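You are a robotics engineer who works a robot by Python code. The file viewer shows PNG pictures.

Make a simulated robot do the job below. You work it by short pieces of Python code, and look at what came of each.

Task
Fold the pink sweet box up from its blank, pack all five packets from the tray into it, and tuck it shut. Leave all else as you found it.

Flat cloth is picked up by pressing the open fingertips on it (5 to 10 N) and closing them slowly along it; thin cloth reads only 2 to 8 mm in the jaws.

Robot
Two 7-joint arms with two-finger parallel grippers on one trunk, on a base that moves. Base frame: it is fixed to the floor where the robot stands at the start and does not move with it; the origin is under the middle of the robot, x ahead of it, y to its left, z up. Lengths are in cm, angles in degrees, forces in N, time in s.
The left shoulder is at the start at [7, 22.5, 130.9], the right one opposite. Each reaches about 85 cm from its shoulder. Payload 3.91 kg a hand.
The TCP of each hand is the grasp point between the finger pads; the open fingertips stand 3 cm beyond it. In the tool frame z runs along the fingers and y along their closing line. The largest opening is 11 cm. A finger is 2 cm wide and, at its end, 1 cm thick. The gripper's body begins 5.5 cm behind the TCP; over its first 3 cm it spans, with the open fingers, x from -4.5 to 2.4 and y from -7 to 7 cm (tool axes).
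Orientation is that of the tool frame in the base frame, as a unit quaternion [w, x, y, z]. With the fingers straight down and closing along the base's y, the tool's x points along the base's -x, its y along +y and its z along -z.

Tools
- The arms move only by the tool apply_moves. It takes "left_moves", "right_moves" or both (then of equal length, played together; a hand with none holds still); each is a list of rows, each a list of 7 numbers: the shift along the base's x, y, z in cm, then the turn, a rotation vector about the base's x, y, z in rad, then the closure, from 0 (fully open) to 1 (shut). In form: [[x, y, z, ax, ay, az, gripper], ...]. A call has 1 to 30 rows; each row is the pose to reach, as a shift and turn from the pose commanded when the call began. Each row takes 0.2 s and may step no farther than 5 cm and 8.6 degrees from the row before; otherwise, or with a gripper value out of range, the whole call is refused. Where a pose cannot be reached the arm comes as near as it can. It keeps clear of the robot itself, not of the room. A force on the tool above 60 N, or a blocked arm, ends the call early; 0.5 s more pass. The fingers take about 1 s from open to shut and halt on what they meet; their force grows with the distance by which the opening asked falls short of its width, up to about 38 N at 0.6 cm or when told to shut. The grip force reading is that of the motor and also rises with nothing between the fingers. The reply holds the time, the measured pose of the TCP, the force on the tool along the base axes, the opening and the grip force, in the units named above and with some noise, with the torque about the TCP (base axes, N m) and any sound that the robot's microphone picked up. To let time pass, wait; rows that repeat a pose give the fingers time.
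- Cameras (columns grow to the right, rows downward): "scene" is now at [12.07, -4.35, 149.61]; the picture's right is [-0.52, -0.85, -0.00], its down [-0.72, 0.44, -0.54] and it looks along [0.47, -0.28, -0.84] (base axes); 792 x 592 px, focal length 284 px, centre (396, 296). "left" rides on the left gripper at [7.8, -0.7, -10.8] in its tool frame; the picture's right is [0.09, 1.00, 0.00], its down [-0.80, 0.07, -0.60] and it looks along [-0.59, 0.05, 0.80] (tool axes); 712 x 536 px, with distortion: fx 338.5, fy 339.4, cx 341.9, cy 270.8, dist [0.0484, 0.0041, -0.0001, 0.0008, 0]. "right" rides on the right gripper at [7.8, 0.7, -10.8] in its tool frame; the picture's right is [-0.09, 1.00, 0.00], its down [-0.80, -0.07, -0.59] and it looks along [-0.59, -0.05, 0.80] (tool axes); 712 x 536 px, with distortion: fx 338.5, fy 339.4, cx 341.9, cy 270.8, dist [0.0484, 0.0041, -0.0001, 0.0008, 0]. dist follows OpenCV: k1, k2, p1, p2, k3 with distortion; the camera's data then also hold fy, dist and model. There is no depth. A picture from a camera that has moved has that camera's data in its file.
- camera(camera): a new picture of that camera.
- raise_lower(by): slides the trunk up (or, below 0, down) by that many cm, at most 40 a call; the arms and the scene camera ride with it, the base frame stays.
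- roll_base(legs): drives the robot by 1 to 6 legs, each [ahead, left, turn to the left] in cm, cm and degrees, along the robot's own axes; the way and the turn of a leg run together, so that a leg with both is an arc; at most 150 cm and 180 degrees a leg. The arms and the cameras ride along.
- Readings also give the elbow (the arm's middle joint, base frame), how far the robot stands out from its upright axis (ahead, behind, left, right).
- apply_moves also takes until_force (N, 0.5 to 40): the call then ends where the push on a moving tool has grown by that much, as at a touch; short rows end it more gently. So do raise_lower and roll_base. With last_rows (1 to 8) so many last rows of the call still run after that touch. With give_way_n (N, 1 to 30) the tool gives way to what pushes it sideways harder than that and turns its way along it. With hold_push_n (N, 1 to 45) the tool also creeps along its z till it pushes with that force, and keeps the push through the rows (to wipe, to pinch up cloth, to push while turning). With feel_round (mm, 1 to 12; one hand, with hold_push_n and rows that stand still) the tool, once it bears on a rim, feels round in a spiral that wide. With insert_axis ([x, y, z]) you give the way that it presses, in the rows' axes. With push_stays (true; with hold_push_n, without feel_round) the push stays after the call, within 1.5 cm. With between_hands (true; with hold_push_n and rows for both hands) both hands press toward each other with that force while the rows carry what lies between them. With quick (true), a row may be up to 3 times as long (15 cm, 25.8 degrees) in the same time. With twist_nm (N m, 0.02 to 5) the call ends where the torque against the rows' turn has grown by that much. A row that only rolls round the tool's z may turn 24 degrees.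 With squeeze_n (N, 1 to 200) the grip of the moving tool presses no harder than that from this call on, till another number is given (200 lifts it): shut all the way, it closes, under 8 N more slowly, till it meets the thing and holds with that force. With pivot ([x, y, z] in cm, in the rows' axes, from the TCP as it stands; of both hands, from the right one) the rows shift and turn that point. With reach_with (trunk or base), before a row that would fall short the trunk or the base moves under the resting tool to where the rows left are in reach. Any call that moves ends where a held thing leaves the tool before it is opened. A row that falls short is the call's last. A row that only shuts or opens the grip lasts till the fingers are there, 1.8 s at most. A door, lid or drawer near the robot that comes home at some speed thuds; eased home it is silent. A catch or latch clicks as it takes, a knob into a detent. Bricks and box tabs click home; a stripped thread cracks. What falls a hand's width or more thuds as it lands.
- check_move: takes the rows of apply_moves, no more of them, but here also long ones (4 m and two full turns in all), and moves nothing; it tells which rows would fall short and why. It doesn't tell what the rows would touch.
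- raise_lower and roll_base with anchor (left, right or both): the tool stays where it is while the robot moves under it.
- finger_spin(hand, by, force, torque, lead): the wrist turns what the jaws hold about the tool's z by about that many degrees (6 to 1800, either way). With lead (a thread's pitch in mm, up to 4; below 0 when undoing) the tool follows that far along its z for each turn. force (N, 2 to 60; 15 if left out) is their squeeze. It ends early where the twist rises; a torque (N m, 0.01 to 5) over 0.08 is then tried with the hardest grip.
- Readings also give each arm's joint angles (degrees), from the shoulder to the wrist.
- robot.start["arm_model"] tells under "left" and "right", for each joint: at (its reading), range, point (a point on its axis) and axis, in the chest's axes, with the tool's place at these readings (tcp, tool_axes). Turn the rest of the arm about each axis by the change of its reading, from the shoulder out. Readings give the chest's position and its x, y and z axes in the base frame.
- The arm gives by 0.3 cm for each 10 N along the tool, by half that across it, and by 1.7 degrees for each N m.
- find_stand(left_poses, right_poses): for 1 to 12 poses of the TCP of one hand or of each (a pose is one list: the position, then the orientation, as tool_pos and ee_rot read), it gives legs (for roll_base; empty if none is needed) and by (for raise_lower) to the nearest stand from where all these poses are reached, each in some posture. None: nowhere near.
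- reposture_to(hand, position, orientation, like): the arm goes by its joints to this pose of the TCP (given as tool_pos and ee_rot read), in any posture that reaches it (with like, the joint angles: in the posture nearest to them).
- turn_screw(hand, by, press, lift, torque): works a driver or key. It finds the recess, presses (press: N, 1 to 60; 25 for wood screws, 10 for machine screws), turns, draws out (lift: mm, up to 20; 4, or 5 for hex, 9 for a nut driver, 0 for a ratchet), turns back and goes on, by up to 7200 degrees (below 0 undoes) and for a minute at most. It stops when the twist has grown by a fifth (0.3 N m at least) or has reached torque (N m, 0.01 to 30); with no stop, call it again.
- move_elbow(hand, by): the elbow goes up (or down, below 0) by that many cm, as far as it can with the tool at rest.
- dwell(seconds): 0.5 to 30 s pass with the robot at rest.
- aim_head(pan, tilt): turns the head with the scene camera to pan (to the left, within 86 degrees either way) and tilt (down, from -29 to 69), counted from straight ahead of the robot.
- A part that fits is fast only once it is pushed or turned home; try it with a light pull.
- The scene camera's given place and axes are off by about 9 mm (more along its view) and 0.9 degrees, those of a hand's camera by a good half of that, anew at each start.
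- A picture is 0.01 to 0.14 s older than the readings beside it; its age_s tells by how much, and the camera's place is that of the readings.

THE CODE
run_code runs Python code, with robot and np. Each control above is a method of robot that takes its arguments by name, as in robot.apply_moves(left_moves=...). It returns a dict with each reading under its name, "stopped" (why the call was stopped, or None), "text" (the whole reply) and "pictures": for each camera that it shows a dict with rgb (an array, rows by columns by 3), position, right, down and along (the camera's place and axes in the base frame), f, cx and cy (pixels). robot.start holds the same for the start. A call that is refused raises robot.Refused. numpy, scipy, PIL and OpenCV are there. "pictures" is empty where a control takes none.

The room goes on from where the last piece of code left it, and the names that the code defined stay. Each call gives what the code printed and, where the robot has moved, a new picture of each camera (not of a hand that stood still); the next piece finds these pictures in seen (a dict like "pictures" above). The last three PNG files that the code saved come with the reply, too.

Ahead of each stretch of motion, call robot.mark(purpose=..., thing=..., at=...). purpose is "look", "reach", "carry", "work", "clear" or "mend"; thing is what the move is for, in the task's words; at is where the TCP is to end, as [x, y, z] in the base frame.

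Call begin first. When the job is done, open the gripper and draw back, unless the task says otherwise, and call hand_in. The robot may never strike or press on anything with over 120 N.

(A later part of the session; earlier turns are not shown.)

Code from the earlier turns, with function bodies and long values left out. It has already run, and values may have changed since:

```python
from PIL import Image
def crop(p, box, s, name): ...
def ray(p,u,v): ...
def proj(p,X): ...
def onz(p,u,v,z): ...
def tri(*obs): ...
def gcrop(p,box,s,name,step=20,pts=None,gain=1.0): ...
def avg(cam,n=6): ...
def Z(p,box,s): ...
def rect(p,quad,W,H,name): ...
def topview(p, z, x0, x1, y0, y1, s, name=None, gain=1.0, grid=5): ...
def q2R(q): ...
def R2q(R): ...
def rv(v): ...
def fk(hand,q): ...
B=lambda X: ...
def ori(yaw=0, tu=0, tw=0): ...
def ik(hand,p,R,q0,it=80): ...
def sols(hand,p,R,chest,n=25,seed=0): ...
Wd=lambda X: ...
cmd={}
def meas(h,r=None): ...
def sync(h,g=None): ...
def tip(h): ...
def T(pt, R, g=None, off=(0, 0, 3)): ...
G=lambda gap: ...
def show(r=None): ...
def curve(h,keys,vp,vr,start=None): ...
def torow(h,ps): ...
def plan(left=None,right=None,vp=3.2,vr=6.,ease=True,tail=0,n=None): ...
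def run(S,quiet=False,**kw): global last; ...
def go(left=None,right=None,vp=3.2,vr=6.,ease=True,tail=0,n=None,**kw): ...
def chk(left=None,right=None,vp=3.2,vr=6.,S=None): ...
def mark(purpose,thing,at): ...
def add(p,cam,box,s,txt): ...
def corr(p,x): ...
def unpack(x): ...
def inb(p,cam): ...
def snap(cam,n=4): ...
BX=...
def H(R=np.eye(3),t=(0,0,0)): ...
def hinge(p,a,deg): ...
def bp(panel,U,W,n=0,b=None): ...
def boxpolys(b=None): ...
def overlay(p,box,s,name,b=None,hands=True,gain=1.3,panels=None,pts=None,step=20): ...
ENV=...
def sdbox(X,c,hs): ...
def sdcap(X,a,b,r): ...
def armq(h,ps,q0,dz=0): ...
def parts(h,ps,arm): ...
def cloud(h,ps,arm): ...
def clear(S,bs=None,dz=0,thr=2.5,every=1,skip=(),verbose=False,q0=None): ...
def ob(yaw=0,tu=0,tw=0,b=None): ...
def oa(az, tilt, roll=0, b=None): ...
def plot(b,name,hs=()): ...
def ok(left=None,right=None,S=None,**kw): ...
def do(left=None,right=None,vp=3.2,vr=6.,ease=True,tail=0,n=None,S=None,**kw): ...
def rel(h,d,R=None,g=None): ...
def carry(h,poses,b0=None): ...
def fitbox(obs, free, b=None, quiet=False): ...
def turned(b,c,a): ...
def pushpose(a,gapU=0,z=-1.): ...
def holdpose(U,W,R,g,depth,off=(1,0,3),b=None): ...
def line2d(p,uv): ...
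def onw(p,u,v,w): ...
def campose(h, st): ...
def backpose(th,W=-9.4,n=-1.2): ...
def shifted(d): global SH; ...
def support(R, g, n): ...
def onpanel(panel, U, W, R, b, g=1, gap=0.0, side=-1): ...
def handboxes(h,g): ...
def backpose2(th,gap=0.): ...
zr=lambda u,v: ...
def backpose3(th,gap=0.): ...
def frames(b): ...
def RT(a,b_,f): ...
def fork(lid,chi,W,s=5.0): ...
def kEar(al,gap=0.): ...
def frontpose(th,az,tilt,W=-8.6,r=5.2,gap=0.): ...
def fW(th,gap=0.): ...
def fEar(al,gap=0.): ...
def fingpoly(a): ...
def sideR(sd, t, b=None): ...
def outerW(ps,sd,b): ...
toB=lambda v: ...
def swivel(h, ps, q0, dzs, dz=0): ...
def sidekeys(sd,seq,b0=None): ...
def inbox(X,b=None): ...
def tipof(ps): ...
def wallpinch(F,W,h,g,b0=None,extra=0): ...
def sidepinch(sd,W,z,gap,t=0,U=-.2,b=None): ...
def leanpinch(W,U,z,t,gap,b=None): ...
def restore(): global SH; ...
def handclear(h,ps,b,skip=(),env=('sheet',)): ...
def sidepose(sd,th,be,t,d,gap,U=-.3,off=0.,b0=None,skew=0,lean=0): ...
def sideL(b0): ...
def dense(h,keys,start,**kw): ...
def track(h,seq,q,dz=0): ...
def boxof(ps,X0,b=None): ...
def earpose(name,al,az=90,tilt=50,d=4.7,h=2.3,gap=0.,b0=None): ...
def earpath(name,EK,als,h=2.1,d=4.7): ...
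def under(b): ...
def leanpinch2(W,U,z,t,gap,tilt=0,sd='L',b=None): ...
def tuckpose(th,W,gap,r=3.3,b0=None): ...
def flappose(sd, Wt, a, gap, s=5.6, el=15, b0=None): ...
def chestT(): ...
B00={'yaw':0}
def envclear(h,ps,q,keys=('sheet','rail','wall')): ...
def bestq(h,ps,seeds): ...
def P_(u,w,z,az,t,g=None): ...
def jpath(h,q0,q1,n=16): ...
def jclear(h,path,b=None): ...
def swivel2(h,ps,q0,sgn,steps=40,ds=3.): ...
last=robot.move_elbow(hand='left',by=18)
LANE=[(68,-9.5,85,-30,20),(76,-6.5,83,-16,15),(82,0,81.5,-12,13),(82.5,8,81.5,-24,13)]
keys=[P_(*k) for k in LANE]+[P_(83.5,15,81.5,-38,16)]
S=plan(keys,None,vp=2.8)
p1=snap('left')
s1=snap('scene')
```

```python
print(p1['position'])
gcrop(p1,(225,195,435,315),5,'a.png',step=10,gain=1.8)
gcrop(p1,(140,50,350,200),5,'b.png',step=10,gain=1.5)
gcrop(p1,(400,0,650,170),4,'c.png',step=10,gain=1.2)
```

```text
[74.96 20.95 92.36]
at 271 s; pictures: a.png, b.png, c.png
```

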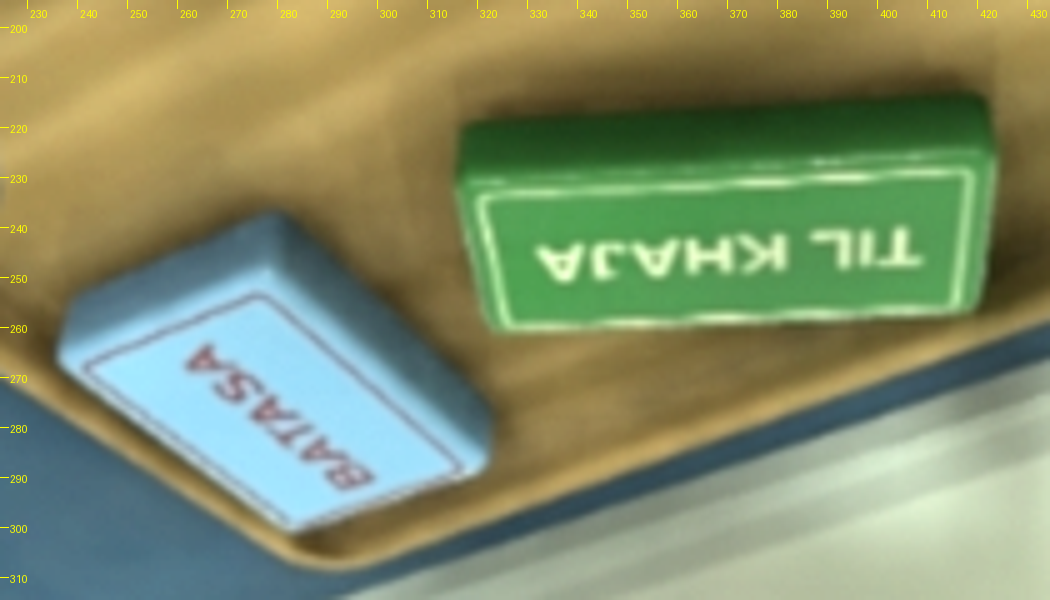

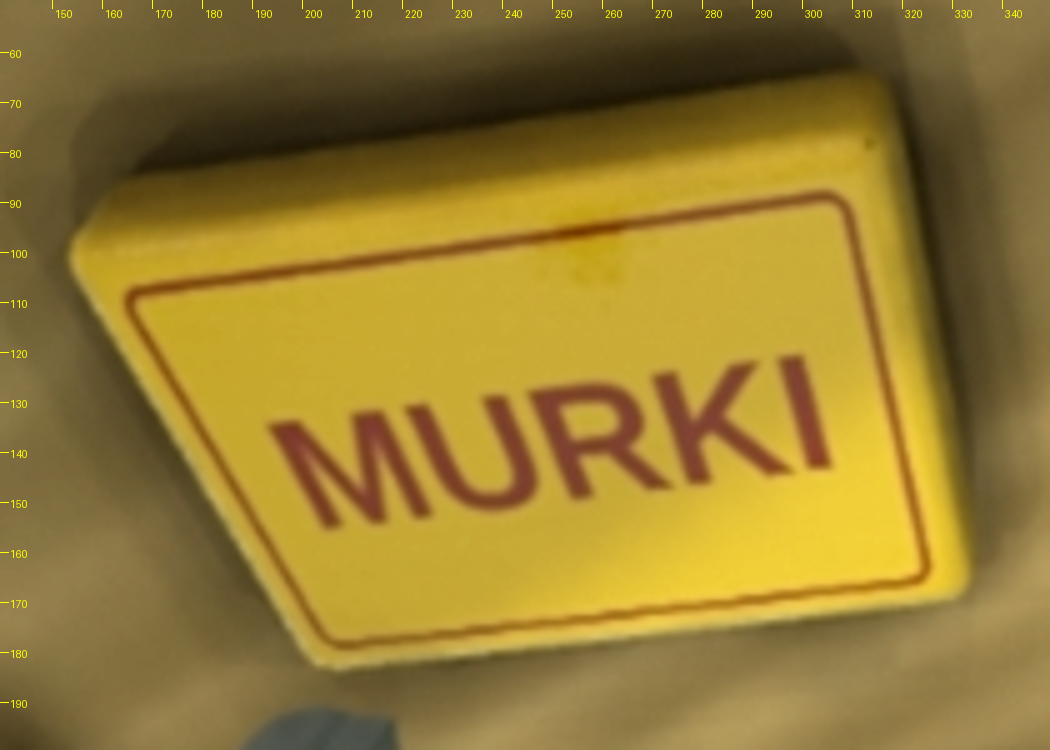

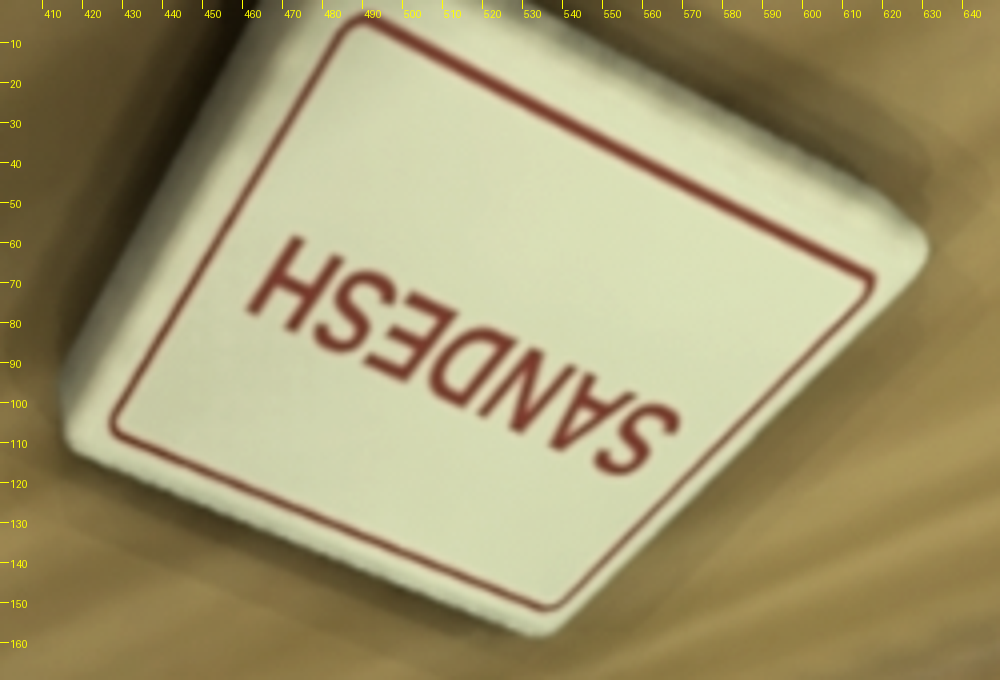

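```python
def hgt(p,bot,top,z0=74.6):
    X=onz(p,*bot,z0); c=np.array(p['position']); best=None
    for z in np.arange(z0,z0+5,.02):
        Y=onz(p,*top,z); e=np.linalg.norm((X-Y)[:2])
        if best is None or e<best[0]: best=(e,z-z0)
    return X,best
print('blue',hgt(p1,(279,235.5),(278,249)))
print('green',hgt(p1,(317,219),(315.5,231)),hgt(p1,(421,212.5),(423,225)))
print('yellow',hgt(p1,(163,85),(152,101)),hgt(p1,(316,63),(316,79)))
print('white',hgt(p1,(414,90),(416,111)))
for z in (76.4,76.8,77.2):
    for n,c in (('white',[(489,2),(620,68),(537,153),(425,107)]),('yellow',[(163,107),(308,86),(326,165),(203,180)]),('green',[(320,233),(419,228),(416,257),(325,260)]),('blue',[(240,268),(276,252),(318,288),(283,300)])):
        X=np.array([onz(p1,u,v,z) for u,v in c]); d=X[1]-X[0]+X[2]-X[3]; e=X[3]-X[0]+X[2]-X[1]
        print(z,n,X.mean(0)[:2],'len',np.linalg.norm(d)/2,np.linalg.norm(e)/2,'az',np.degrees(np.arctan2(d[1],d[0])),np.degrees(np.arctan2(e[1],e[0])))
```

```text
blue (array([87.98,  5.91, 74.6 ]), (np.float64(0.105411175434277), np.float64(1.3399999999997334)))
green (array([88.15,  9.44, 74.6 ]), (np.float64(0.02526402166485845), np.float64(1.1999999999997613))) (array([91.59, 15.99, 74.6 ]), (np.float64(0.003857088067184259), np.float64(1.2199999999997573)))
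yellow (array([76.65,  8.47, 74.6 ]), (np.float64(0.001988678399884378), np.float64(1.5799999999996857))) (array([79.99, 15.58, 74.6 ]), (np.float64(0.10544609836431508), np.float64(1.5399999999996936)))
white (array([83.68, 18.97, 74.6 ]), (np.float64(0.09341498991980328), np.float64(1.939999999999614)))
76.4 white [85.34 22.91] len 6.631187504286926 4.161964407986841 az 35.25323981769002 -55.058548261465674
76.4 yellow [80.42 11.12] len 7.186592801428165 4.193112195738704 az 65.47651595457849 -26.056966219525076
76.4 green [90.86 12.2 ] len 6.691894623804354 2.9799988400250808 az 61.276104063745215 -28.442678175226334
76.4 blue [90.51  4.06] len 3.757284953744208 5.353127877117767 az 88.57213549887076 -2.5937753199837763
76.8 white [85.08 22.86] len 6.465030870726717 4.05767871336858 az 35.253239817690044 -55.05854826146558
76.8 yellow [80.29 11.36] len 7.006519463752009 4.088046035848969 az 65.47651595457853 -26.056966219525062
76.8 green [90.46 12.42] len 6.524216861395709 2.9053294727433063 az 61.27610406374523 -28.44267817522633
76.8 blue [90.12  4.49] len 3.6631392492475414 5.218995384784507 az 88.57213549887106 -2.593775319983773
77.2 white [84.82 22.81] len 6.298874237166497 3.953393018750314 az 35.25323981769003 -55.05854826146556
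77.2 yellow [80.15 11.61] len 6.826446126075846 3.982979875959235 az 65.47651595457853 -26.056966219525073
77.2 green [90.07 12.64] len 6.356539098987052 2.830660105461532 az 61.27610406374532 -28.442678175226348
77.2 blue [89.73  4.91] len 3.568993544750874 5.084862892451232 az 88.57213549887092 -2.5937753199837768
at 271 s; pictures: none, as the robot has not moved
```

```python
Rw=oa(-54.8,24,0,B00); tw=np.array([85.15,22.85,75.3])
pre=T(tw-4*Rw[:,2],Rw,G(10.4))
S=plan(left=[pre],vp=3.0)
print(len(S['left']),ok(S=S)); q=clear(S,thr=3)
S2={'left':dense('left',[T(tw,Rw,G(10.4))],pre)}; clear(S2,thr=3,q0={'left':q['left']})
print(list(ENV.keys()))
```

```text
4 True
left margin (54, 'j5', 0) q end [ -3.  86. -55.  62. -10.  28.  76.]
     rail {'body': (4.0, 0), 'wrist': (4.7, 0)}
left margin (49, 'j4', 1) q end [  5.  76. -54.  52. -19.  27.  66.]
     bench {'tip': (0.8, 1)}
['fan', 'sheet', 'rail', 'wall', 'bench', 'benchside', 'shelf']
at 271 s; pictures: scene
```

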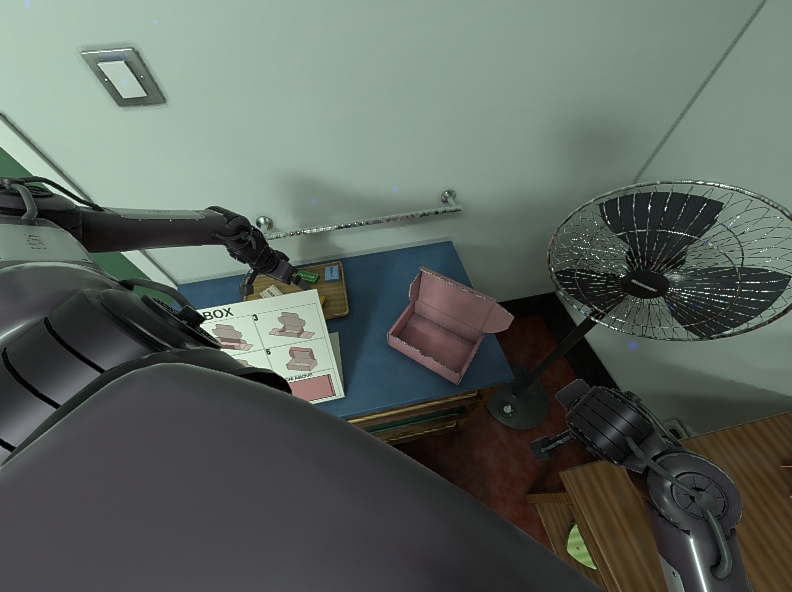

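```python
mark('reach','white packet (SANDESH)',T(tw,Rw)[0])
run(S)
p2=snap('left'); Image.fromarray(p2['rgb']).save('l.png')
topview(p2,76.6,72,97,8,36,28,'tv.png')
```

```text
t 272.2 stopped: None
  left tip [84.35 24.34 79.02] z [ 0.23 -0.33 -0.92] F [ 0.12  1.07 -0.4 ] M [ 0.    0.   -0.02] gap 10.36 0.0 q [ -3  86 -55  62  -9  28  76] elb [ 56.  31. 127.]
  right tip [ 30.69 -41.42  92.25] z [ 0.13 -0.48 -0.87] F [-0.35  0.52 -0.3 ] M [ 0.02 -0.01  0.01] gap 4.01 0.2 q [ -2  23 -25 125 -43 -98 101] elb [ -6. -29. 103.]
  > left joints allow a turn about the tool's z of: [250.0, -100.0]
  > stops so far: 1
at 272 s; pictures: scene, left, l.png, tv.png
```

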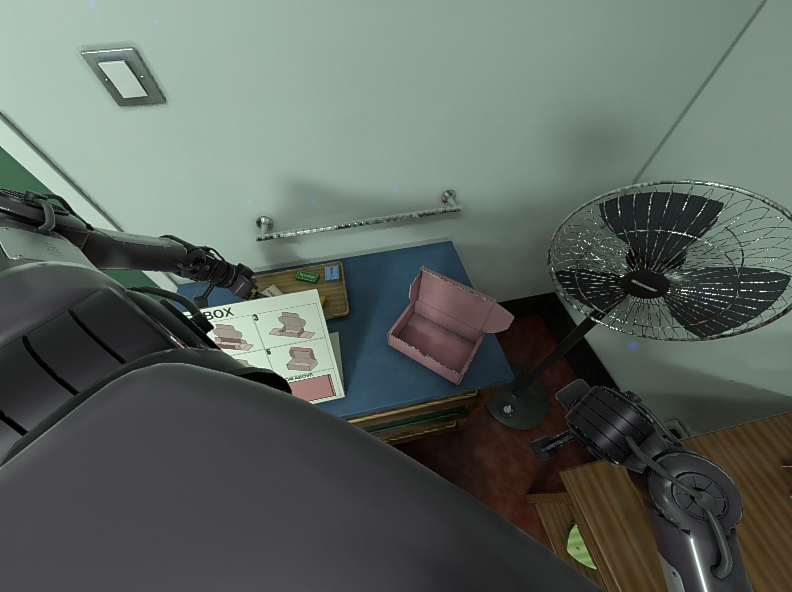

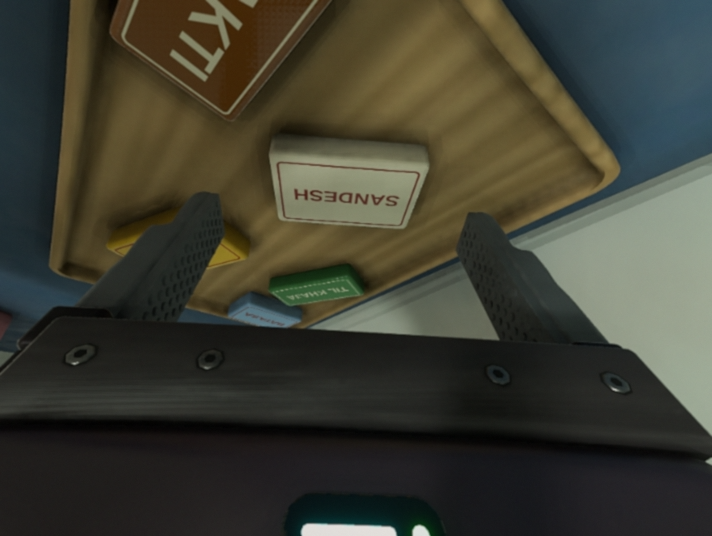

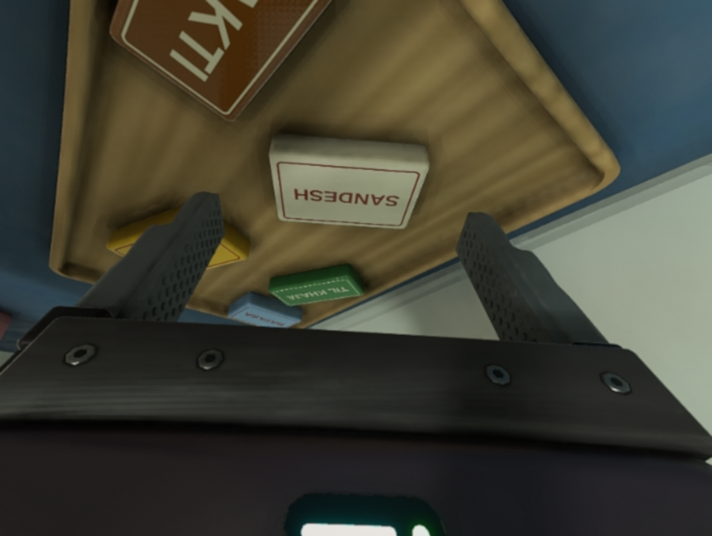

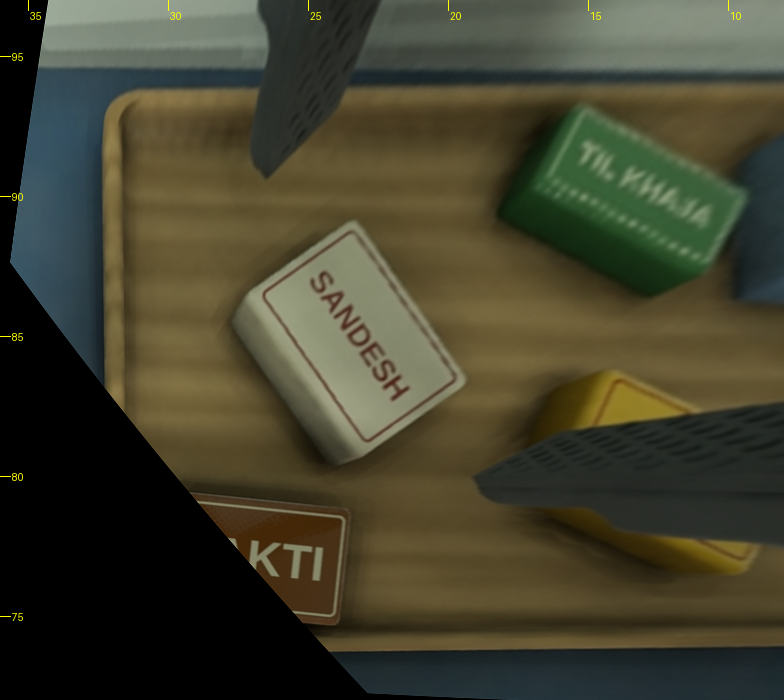

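```python
print(p2['position'])
gcrop(p2,(255,120,445,240),5,'a.png',step=10,gain=1.5)
gcrop(p2,(215,250,385,335),6,'b.png',step=10,gain=1.8)
gcrop(p2,(100,0,345,135),4,'c.png',step=10,gain=1.5)
```

```text
[76.83 33.49 88.27]
at 272 s; pictures: a.png, b.png, c.png
```

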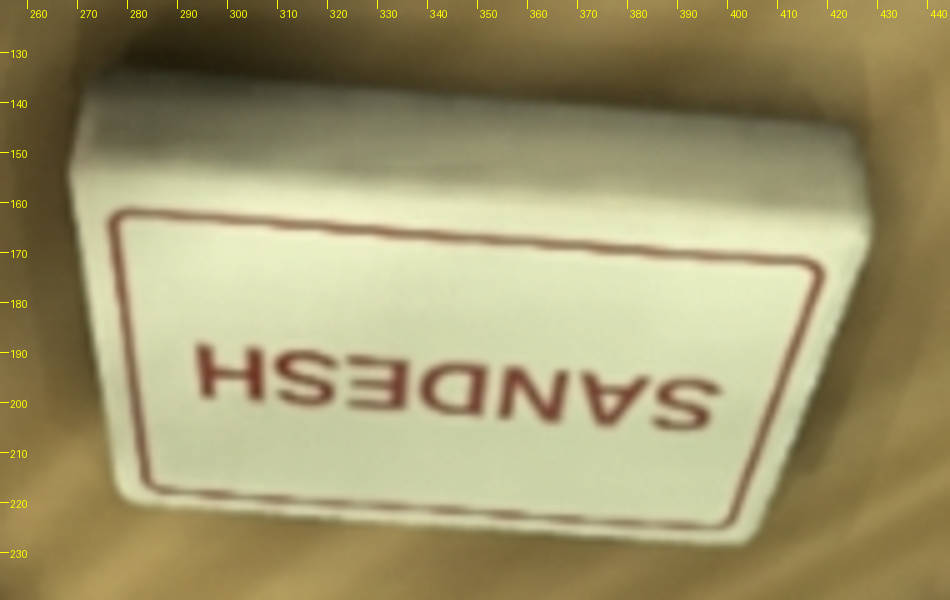

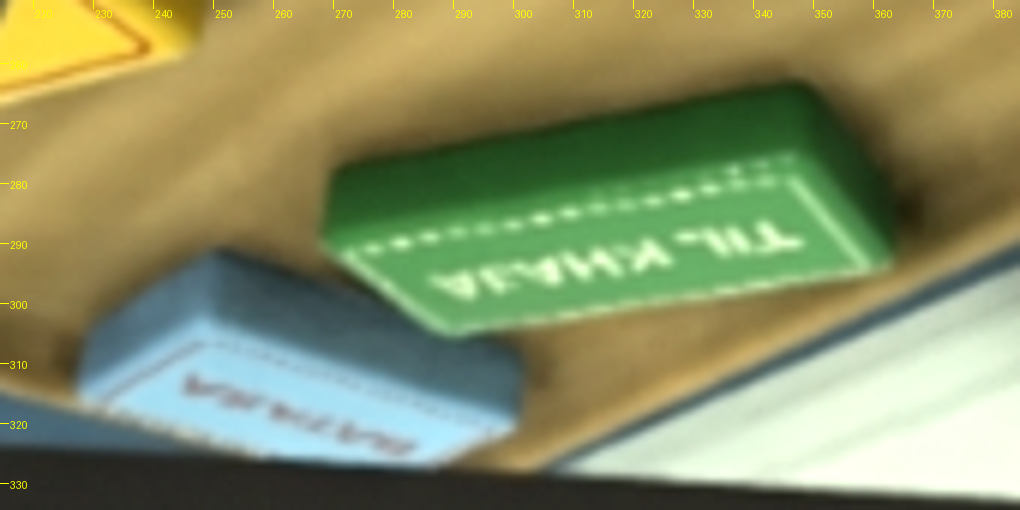

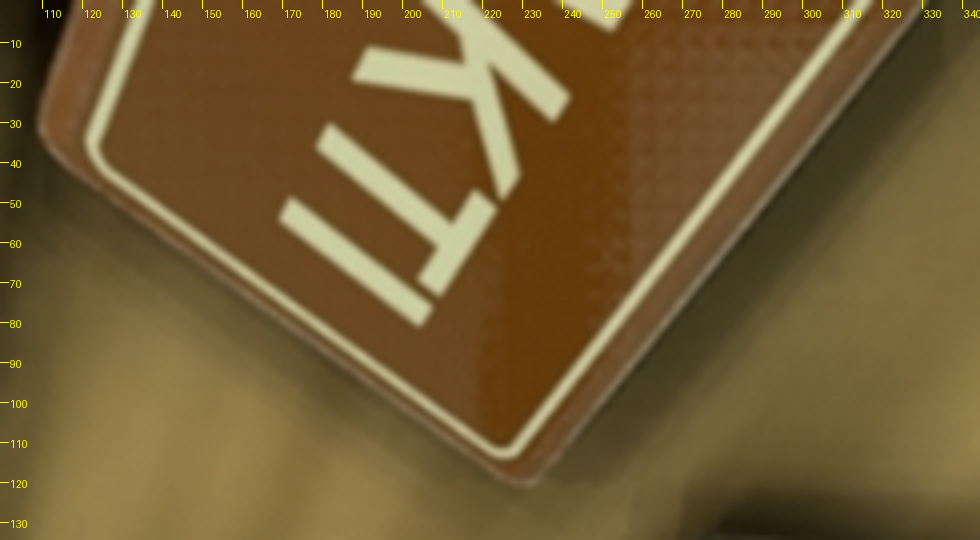

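```python
W1=[(489,2),(620,68),(537,153),(425,107)]; W2=[(276.5,161),(420.5,171.5),(400,225.5),(284,217.5)]
Xs=[]
for a,b_ in zip(W1,W2):
    X,e=tri((p1,*a),(p2,*b_)); Xs.append(X); print(X,e)
print('white',np.mean(Xs,0))
G1=[(320,233),(419,228),(416,257),(325,260)]; G2=[(271,291.5),(346.5,279),(359,294),(288,304.5)]
Xs=[]
for a,b_ in zip(G1,G2):
    X,e=tri((p1,*a),(p2,*b_)); Xs.append(X); print(X,e)
print('green',np.mean(Xs,0))
print('blue',tri((p1,276,252),(p2,248,306)),tri((p1,279,235.5),(p2,250.5,290.5)))
print('yellow',tri((p1,326,165),(p2,240.5,257.5)))
print('green bottom',tri((p1,421,212.5),(p2,348,263)),tri((p1,317,219),(p2,269.5,277)))
for z in (76.2,76.6,77): print(z,[onz(p2,u,v,z)[:2] for u,v in [(120,39),(225,115),(312,0),(136,0)]])
```

```text
[81.37 22.71 76.36] [0.10783691477414449, 0.10783691477412205]
[86.83 26.55 76.3 ] [0.054534732462927324, 0.054534732462911246]
[89.22 23.12 76.33] [0.08656099482286321, 0.08656099482284907]
[83.76 19.28 76.3 ] [0.07997678254881968, 0.07997678254881792]
white [85.29 22.91 76.32]
[88.07  9.85 76.17] [0.07738022554549388, 0.07738022554545233]
[91.29 15.76 76.16] [0.057664053551344185, 0.05766405355131196]
[93.87 14.37 76.18] [0.13878068839888053, 0.13878068839890967]
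[90.61  8.41 76.15] [0.12023105919119549, 0.12023105919120042]
green [90.96 12.1  76.16]
blue (array([87.89,  5.95, 76.27]), [0.06711656102265823, 0.06711656102267395]) (array([87.8 ,  6.07, 74.77]), [0.048261696412970206, 0.04826169641296337])
yellow (array([83.76, 13.49, 76.31]), [0.08648281204818042, 0.08648281204818085])
green bottom (array([91.14, 16.1 , 74.97]), [0.07895655920155414, 0.07895655920157477]) (array([87.88,  9.6 , 74.79]), [0.10507214940717718, 0.10507214940716747])
76.2 [array([74.92, 23.73]), array([78.57, 23.34]), array([79.09, 28.74]), array([75.1 , 25.27])]
76.6 [array([74.98, 24.05]), array([78.52, 23.68]), array([79.02, 28.9 ]), array([75.16, 25.54])]
77 [array([75.05, 24.38]), array([78.46, 24.01]), array([78.94, 29.05]), array([75.22, 25.82])]
at 272 s; pictures: none, as the robot has not moved
```

```python
def PB(U,W,z,az,t,g=None,b=None):
    b=b or BX; X=bp('base',U,W,0,b); return T([X[0],X[1],z],oa(az,t,0,b),g)
def dirv(az): return np.array([np.cos(np.radians(az)),np.sin(np.radians(az)),0])
tw=np.array([85.29,22.91,75.25])+.25*dirv(-54.8)
gw=T(tw,Rw,G(9.2))
keysW=[P_(85.2,22.6,78.2,-54,24),P_(83.5,16,80.5,-40,19),P_(82.3,7,81.5,-24,14),P_(81,-0.5,82,-15,13),P_(75.5,-6.3,83,-18,15),P_(68,-9.8,84.5,-31,20),PB(-3.8,8.5,84.3,0,23),PB(-1.5,3.4,82.5,0,24)]
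st=(gw[0],gw[1],G(7.3))
Sc={'left':dense('left',keysW,st,vp=3.8)}; print(len(Sc['left']))
Sd=plan(left=[gw],vp=2.0); q=clear(Sd,thr=2); q=clear(Sc,thr=3,q0={'left':q['left']})
Se={'left':dense('left',[PB(2.2,3.2,78.0,0,24,G(7.3)),PB(3.8,3.2,75.1,0,24,G(7.3)),PB(3.8,3.2,75.1,0,24,G(8.6))],Sc['left'][-1])}; q=clear(Se,thr=3,q0={'left':q['left']})
print(tri((p1,21,130),(p2,50,267)))
```

```text
19
left margin (49, 'j4', 2) q end [  6.  76. -54.  51. -20.  27.  65.]
     bench {'tip': (0.8, 2)}
left margin (20, 'j5', 10) q end [ 22.  51. -51. 107. -49. -53. 107.]
     rail {'body': (4.5, 4)}
     sheet {'cam': (4.3, 9), 'j6': (4.3, 11), 'wrist': (4.7, 11)}
left margin (39, 'j5', 0) q end [ 27.  42. -58.  86. -34. -46.  92.]
     base {'tip': (0.3, 3)}
     bench {'tip': (0.6, 3)}
     dL {'carr': (2.4, 3), 'body': (1.0, 3), 'wrist': (2.7, 3)}
     eFL {'body': (1.9, 3), 'carr': (2.5, 3)}
     eKL {'carr': (2.6, 3)}
     iL {'carr': (1.1, 3), 'body': (1.2, 3)}
     oL {'carr': (1.9, 3), 'body': (1.8, 3)}
     sL {'carr': (1.2, 3), 'body': (1.2, 3)}
     sheet {'fore': (4.8, 3)}
(array([73.89,  0.32, 75.23]), [0.13023810810145364, 0.13023810810146197])
at 272 s; pictures: none, as the robot has not moved
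```

```python
Sd=plan(left=[gw],vp=2.0)
Sd['left']+= [(gw[0],gw[1],1.0)]
run(Sd,squeeze_n=12)
gap=last['left_finger_gap']
if last['stopped'] is None and 6.5<gap<7.8:
    mark('carry','white packet (SANDESH)',PB(3.8,2.6,75.1,0,24)[0])
    keysW[-1]=PB(-1.5,2.9,82.5,0,24)
    do(left=keysW,vp=3.8)
    p3=snap('left'); overlay(p3,(0,0,712,536),1.5,'a.png',hands=False,step=40)
```

```text
t 275.1 stopped: None
  left tip [85.41 22.8  75.31] z [ 0.23 -0.33 -0.91] F [0.26 0.18 0.  ] M [-0.02  0.03  0.01] gap 7.46 9.9 q [  5  76 -54  51 -19  28  66] elb [ 56.  29. 122.]
  right tip [ 30.7  -41.42  92.25] z [ 0.13 -0.48 -0.87] F [-0.58 -0.16 -0.2 ] M [ 0.01 -0.01  0.05] gap 4.01 0.1 q [ -2  23 -25 125 -43 -98 101] elb [ -6. -29. 103.]
  > left joints allow a turn about the tool's z of: [270.0, -360.0]
  > stops so far: 1
t 279.9 stopped: None
  left tip [ 59.4  -18.72  82.51] z [ 0.29 -0.29 -0.91] F [ 0.25 -0.14 -0.5 ] M [ 0.02  0.05 -0.02] gap 7.46 10.1 q [ 24  52 -54 109 -48 -53 109] elb [ 57.  20. 114.]
  right tip [ 30.66 -41.47  92.24] z [ 0.13 -0.48 -0.87] F [ 0.38 -0.62 -0.3 ] M [-0.    0.04  0.  ] gap 4.01 0.1 q [ -2  23 -25 125 -43 -98 102] elb [ -6. -29. 103.]
  > left joints allow a turn about the tool's z of: [320.0, -200.0]
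  > stops so far: 1
at 280 s; pictures: scene, left, a.png
```

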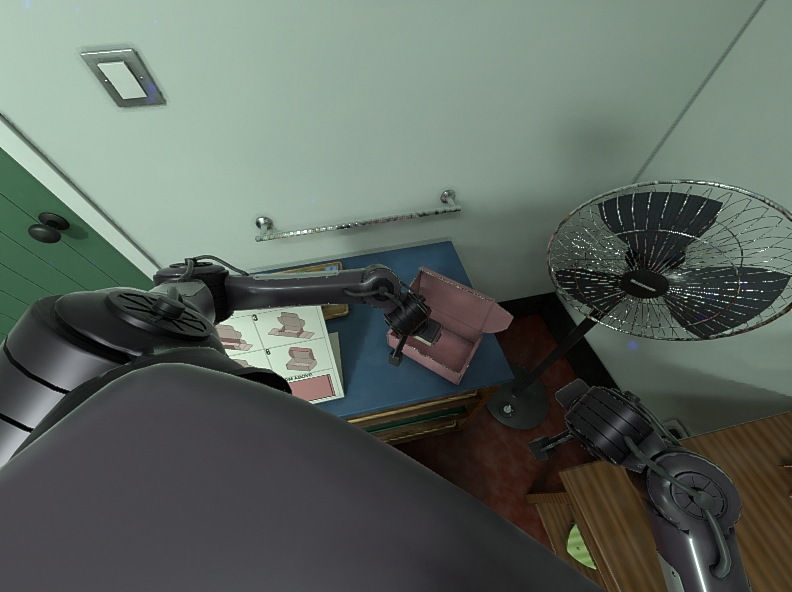

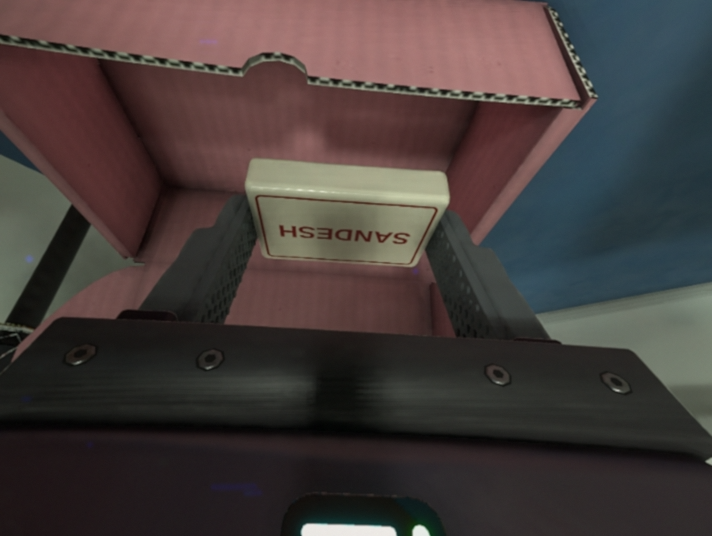

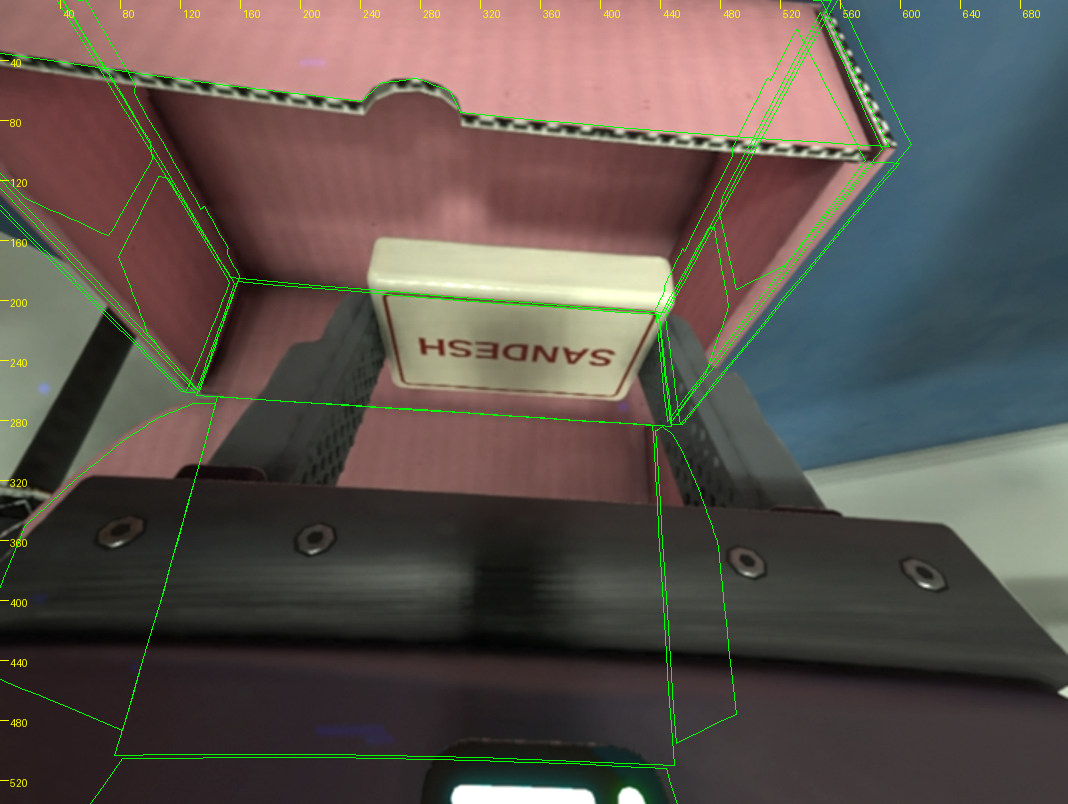

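```python
def pnp(p,uv,L,Wd_):
    obj=np.array([[-L/2,-Wd_/2,0],[L/2,-Wd_/2,0],[L/2,Wd_/2,0],[-L/2,Wd_/2,0]])
    from scipy.optimize import least_squares
    X0=np.mean([onz(p,u,v,tip('left')[2]+1) for u,v in uv],0)
    d=onz(p,*uv[1],X0[2])-onz(p,*uv[0],X0[2]); e=onz(p,*uv[3],X0[2])-onz(p,*uv[0],X0[2])
    sg=np.sign(np.cross(d,e)[2]); obj[:,1]*=sg
    f=lambda x:(proj(p,obj@rv(x[3:]).T+x[:3])-np.array(uv)).ravel()
    r=least_squares(f,np.r_[X0,0,0,np.arctan2(d[1],d[0])]); R=rv(r.x[3:])
    return r.x[:3],R,np.abs(r.fun).max()
X,R,e=pnp(p3,[(255.5,194.5),(439,207.5),(413,264),(269.5,255)],6.66,4.18)
print(X,inbox(X),inbox(tip('left')),R[:,2],np.degrees(np.arctan2(R[1,0],R[0,0]))-BX['yaw'],e)
Ry=oa(-24.5,13,0,B00); ty=np.array([80.45,11.06,75.15])+.12*dirv(-24.5); prey=T(ty-3.8*Ry[:,2],Ry,G(10.5))
Sp=plan(left=[PB(1.8,2.6,78.3,0,24),PB(3.75,2.6,75.12,0,24)],vp=2.6)
q=clear(Sp,thr=2,skip=('base','bench'))
end=Sp['left'][-1]; op=(end[0],end[1],G(8.9))
BACK=[P_(68,-9.8,84.5,-31,20),P_(75.5,-6.3,83,-18,15),P_(81,-0.5,82,-15,13)]
keysB=[PB(2.2,2.6,78.8,0,24,G(8.9)),PB(-1.3,3.6,82.4,0,24,G(8.9)),PB(-3.8,8.5,84,0,23,G(9.2))]+BACK+[P_(81.3,6.5,80.3,-21,13,G(10.5)),prey]
Sb={'left':dense('left',keysB,op,vp=4.0)}; print(len(Sb['left'])); q=clear(Sb,thr=2.5,skip=('base','bench'),q0={'left':q['left']})
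Sg={'left':dense('left',[T(ty,Ry,G(9.6))],prey)}; q=clear(Sg,thr=3,skip=('base','bench'),q0={'left':q['left']})
```

```text
[ 59.11 -18.47  83.59] [-1.92  2.78  9.21] [-1.55  2.8   8.13] [ 0.   -0.01  1.  ] 91.22562598261977 1.01828021169581
left margin (37, 'j5', 0) q end [ 28.  42. -61.  87. -34. -46.  94.]
     dL {'body': (1.3, 4)}
     iL {'body': (1.6, 4)}
     sL {'body': (1.7, 4)}
16
left margin (21, 'j5', 9) q end [  9.  81. -45.  83. -41.  -8. 106.]
     dL {'carr': (2.4, 0), 'body': (1.2, 0)}
left margin (44, 'j5', 1) q end [ 11.  74. -46.  74. -40.  -9. 100.]
at 280 s; pictures: none, as the robot has not moved
```

```python
run(Sp,quiet=True); print(last['stopped'],B(last['left_contact_force']))
assert last['stopped'] is None
mark('clear','white packet (SANDESH)',keysB[1][0])
run({'left':[op]},quiet=True); print(last['left_finger_gap'])
mark('reach','yellow packet (MURKI)',T(ty,Ry)[0])
do(left=keysB,vp=4.0)
p4=snap('left'); topview(p4,76.3,72,97,-1,26,28,'tv.png',gain=1.3)
s1=snap('scene'); overlay(s1,(380,255,525,395),6,'s.png',hands=False,panels=[])
```

```text
None [ 0.42 -0.4  -0.7 ]
8.94
t 285.9 stopped: None
  left tip [80.08 11.41 78.97] z [ 0.21 -0.1  -0.97] F [-0.63  0.03 -1.  ] M [ 0.03  0.01 -0.01] gap 10.54 0.0 q [  8  82 -44  83 -40  -8 105] elb [ 57.  29. 125.]
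  right tip [ 30.67 -41.41  92.24] z [ 0.13 -0.48 -0.87] F [-0.69  0.23  1.1 ] M [-0.01  0.01 -0.01] gap 4.01 0.3 q [ -2  23 -25 125 -43 -98 101] elb [ -6. -29. 103.]
  > left joints allow a turn about the tool's z of: [280.0, -70.0]
  > stops so far: 1
at 286 s; pictures: scene, left, tv.png, s.png
```

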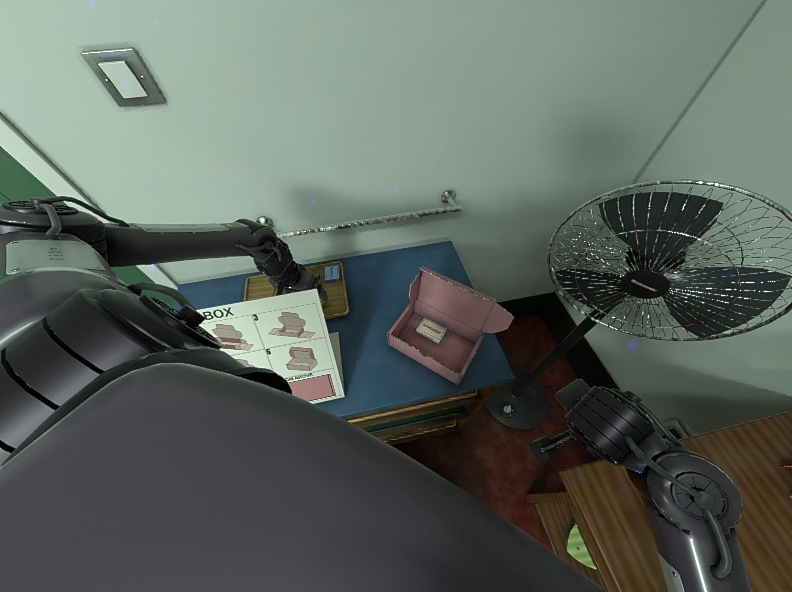

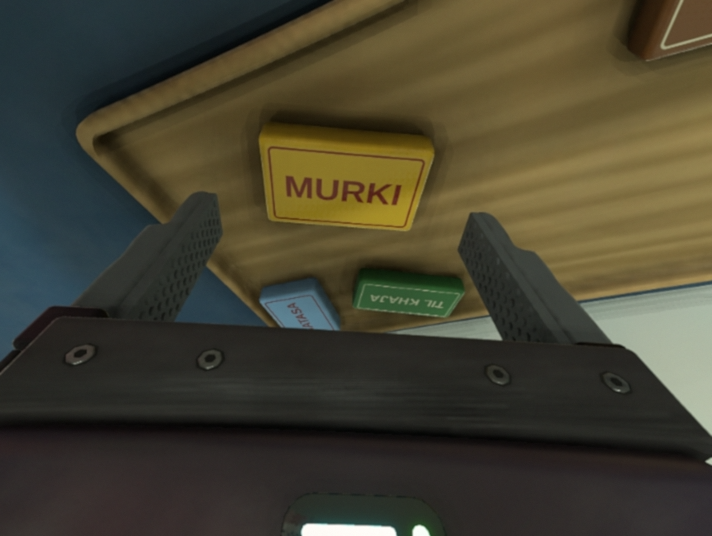

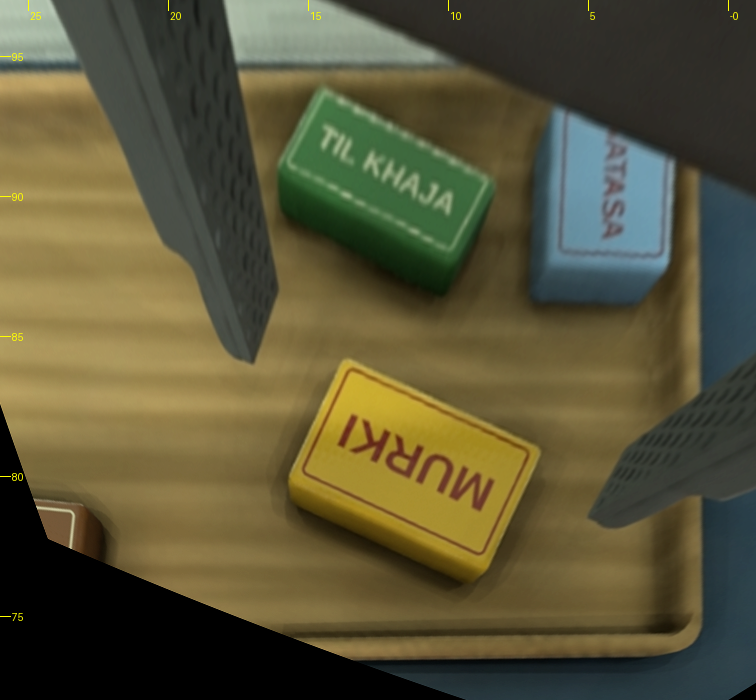

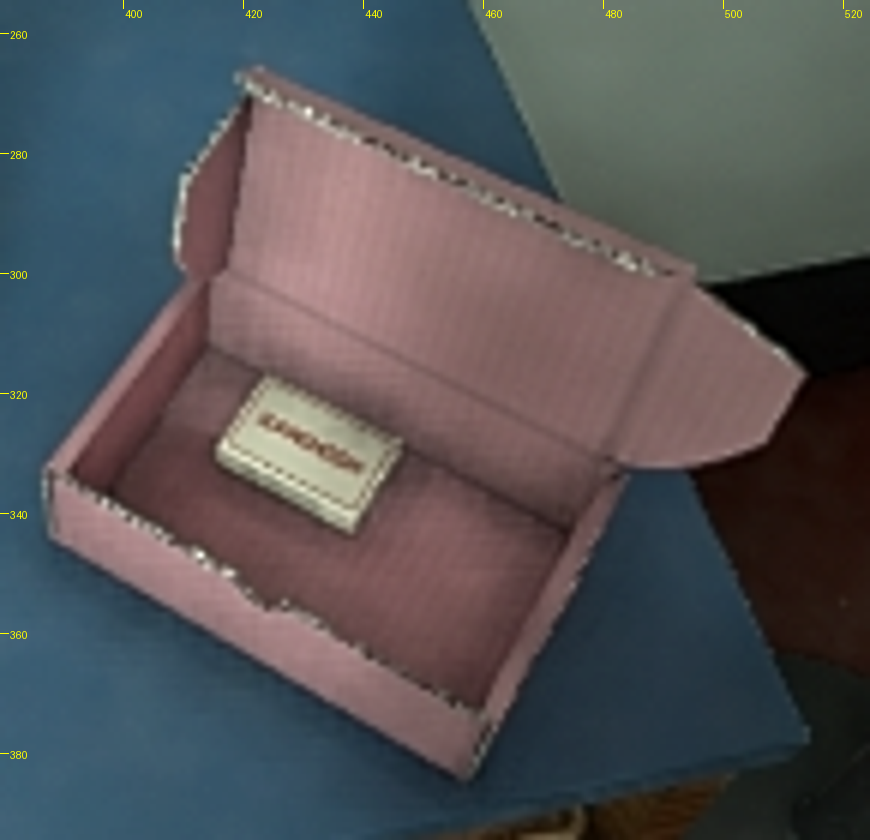

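```python
ty=np.array([80.48,11.12,75.15])+.12*dirv(-25); Ry=oa(-25,13,0,B00); gy=T(ty,Ry,G(9.4))
FWD=[P_(81,-0.5,82,-16,13),P_(75.5,-6.3,83,-18,15),P_(68,-9.8,84.5,-31,19)]
keysY=[P_(80.5,10.7,77.8,-25,13),P_(81.2,6,80.7,-21,13)]+FWD+[PB(-3.6,8.3,84,0,18),PB(-2.3,3.3,81.5,0,14),PB(-1.5,2.6,77.5,0,13),PB(-1.4,2.6,75.02,0,13)]
st=(gy[0],gy[1],G(7.6))
Sc={'left':dense('left',keysY,st,vp=3.7)}; print(len(Sc['left'])); q=clear(Sc,thr=2.5,skip=('base','bench'))
end=Sc['left'][-1]; op=(end[0],end[1],G(9.1))
for tl in (0,6,12):
    Rn=oa(-5.4,tl,0,B00); tn=np.array([77.1,26.7,75.2]); pren=T(tn-4.5*Rn[:,2],Rn,G(9.5))
    keysB=[PB(-1.8,2.6,78.8,0,13,G(9.1)),PB(-2.6,3.8,82.4,0,15,G(9.1)),PB(-3.8,8.5,84,0,19,G(9.1))]+BACK+[P_(81.8,8,81.5,-15,12),P_(80,19,80.8,-9,(tl+12)/2,G(9.5)),pren,T(tn,Rn)]
    Sb={'left':dense('left',keysB,op,vp=4.0)}; print(tl,len(Sb['left'])); clear(Sb,thr=3,skip=('base','bench'),q0={'left':q['left']})
E=ENV['sheet']; print(E.min(0),E.max(0),len(E)); print(E[(E[:,0]>64.6)][::10])
```

```text
17
left margin (15, 'j5', 13) q end [ 27.  41. -56.  88. -54. -47. 106.]
     F {'body': (2.2, 16)}
     iL {'carr': (2.4, 16), 'body': (2.2, 16)}
     sL {'carr': (2.5, 16), 'body': (2.3, 16)}
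0 21
left margin (15, 'j5', 2) q end [ -2.  81. -43.  64. -45.   9. 112.]
     sheet {'j6': (4.4, 8), 'cam': (3.5, 18)}
6 21
left margin (15, 'j5', 2) q end [ -8.  86. -47.  73. -31.   7. 121.]
     sheet {'j6': (3.7, 18), 'cam': (2.5, 18), 'brk': (4.1, 18), 'j5': (3.9, 20)}
12 21
left margin (15, 'j5', 2) q end [-10.  89. -52.  78. -19.   3. 126.]
     sheet {'j6': (1.1, 18), 'cam': (1.5, 18), 'brk': (2.9, 18), 'wrist': (3.7, 18), 'j5': (1.2, 20), 'fore': (2.8, 20)}
[49.   4.  74.5] [ 65.   46.  100.5] 696
[[ 65.    4.  100.5]
 [ 65.   19.  100.5]
 [ 65.   34.  100.5]]
at 286 s; pictures: none, as the robot has not moved
```

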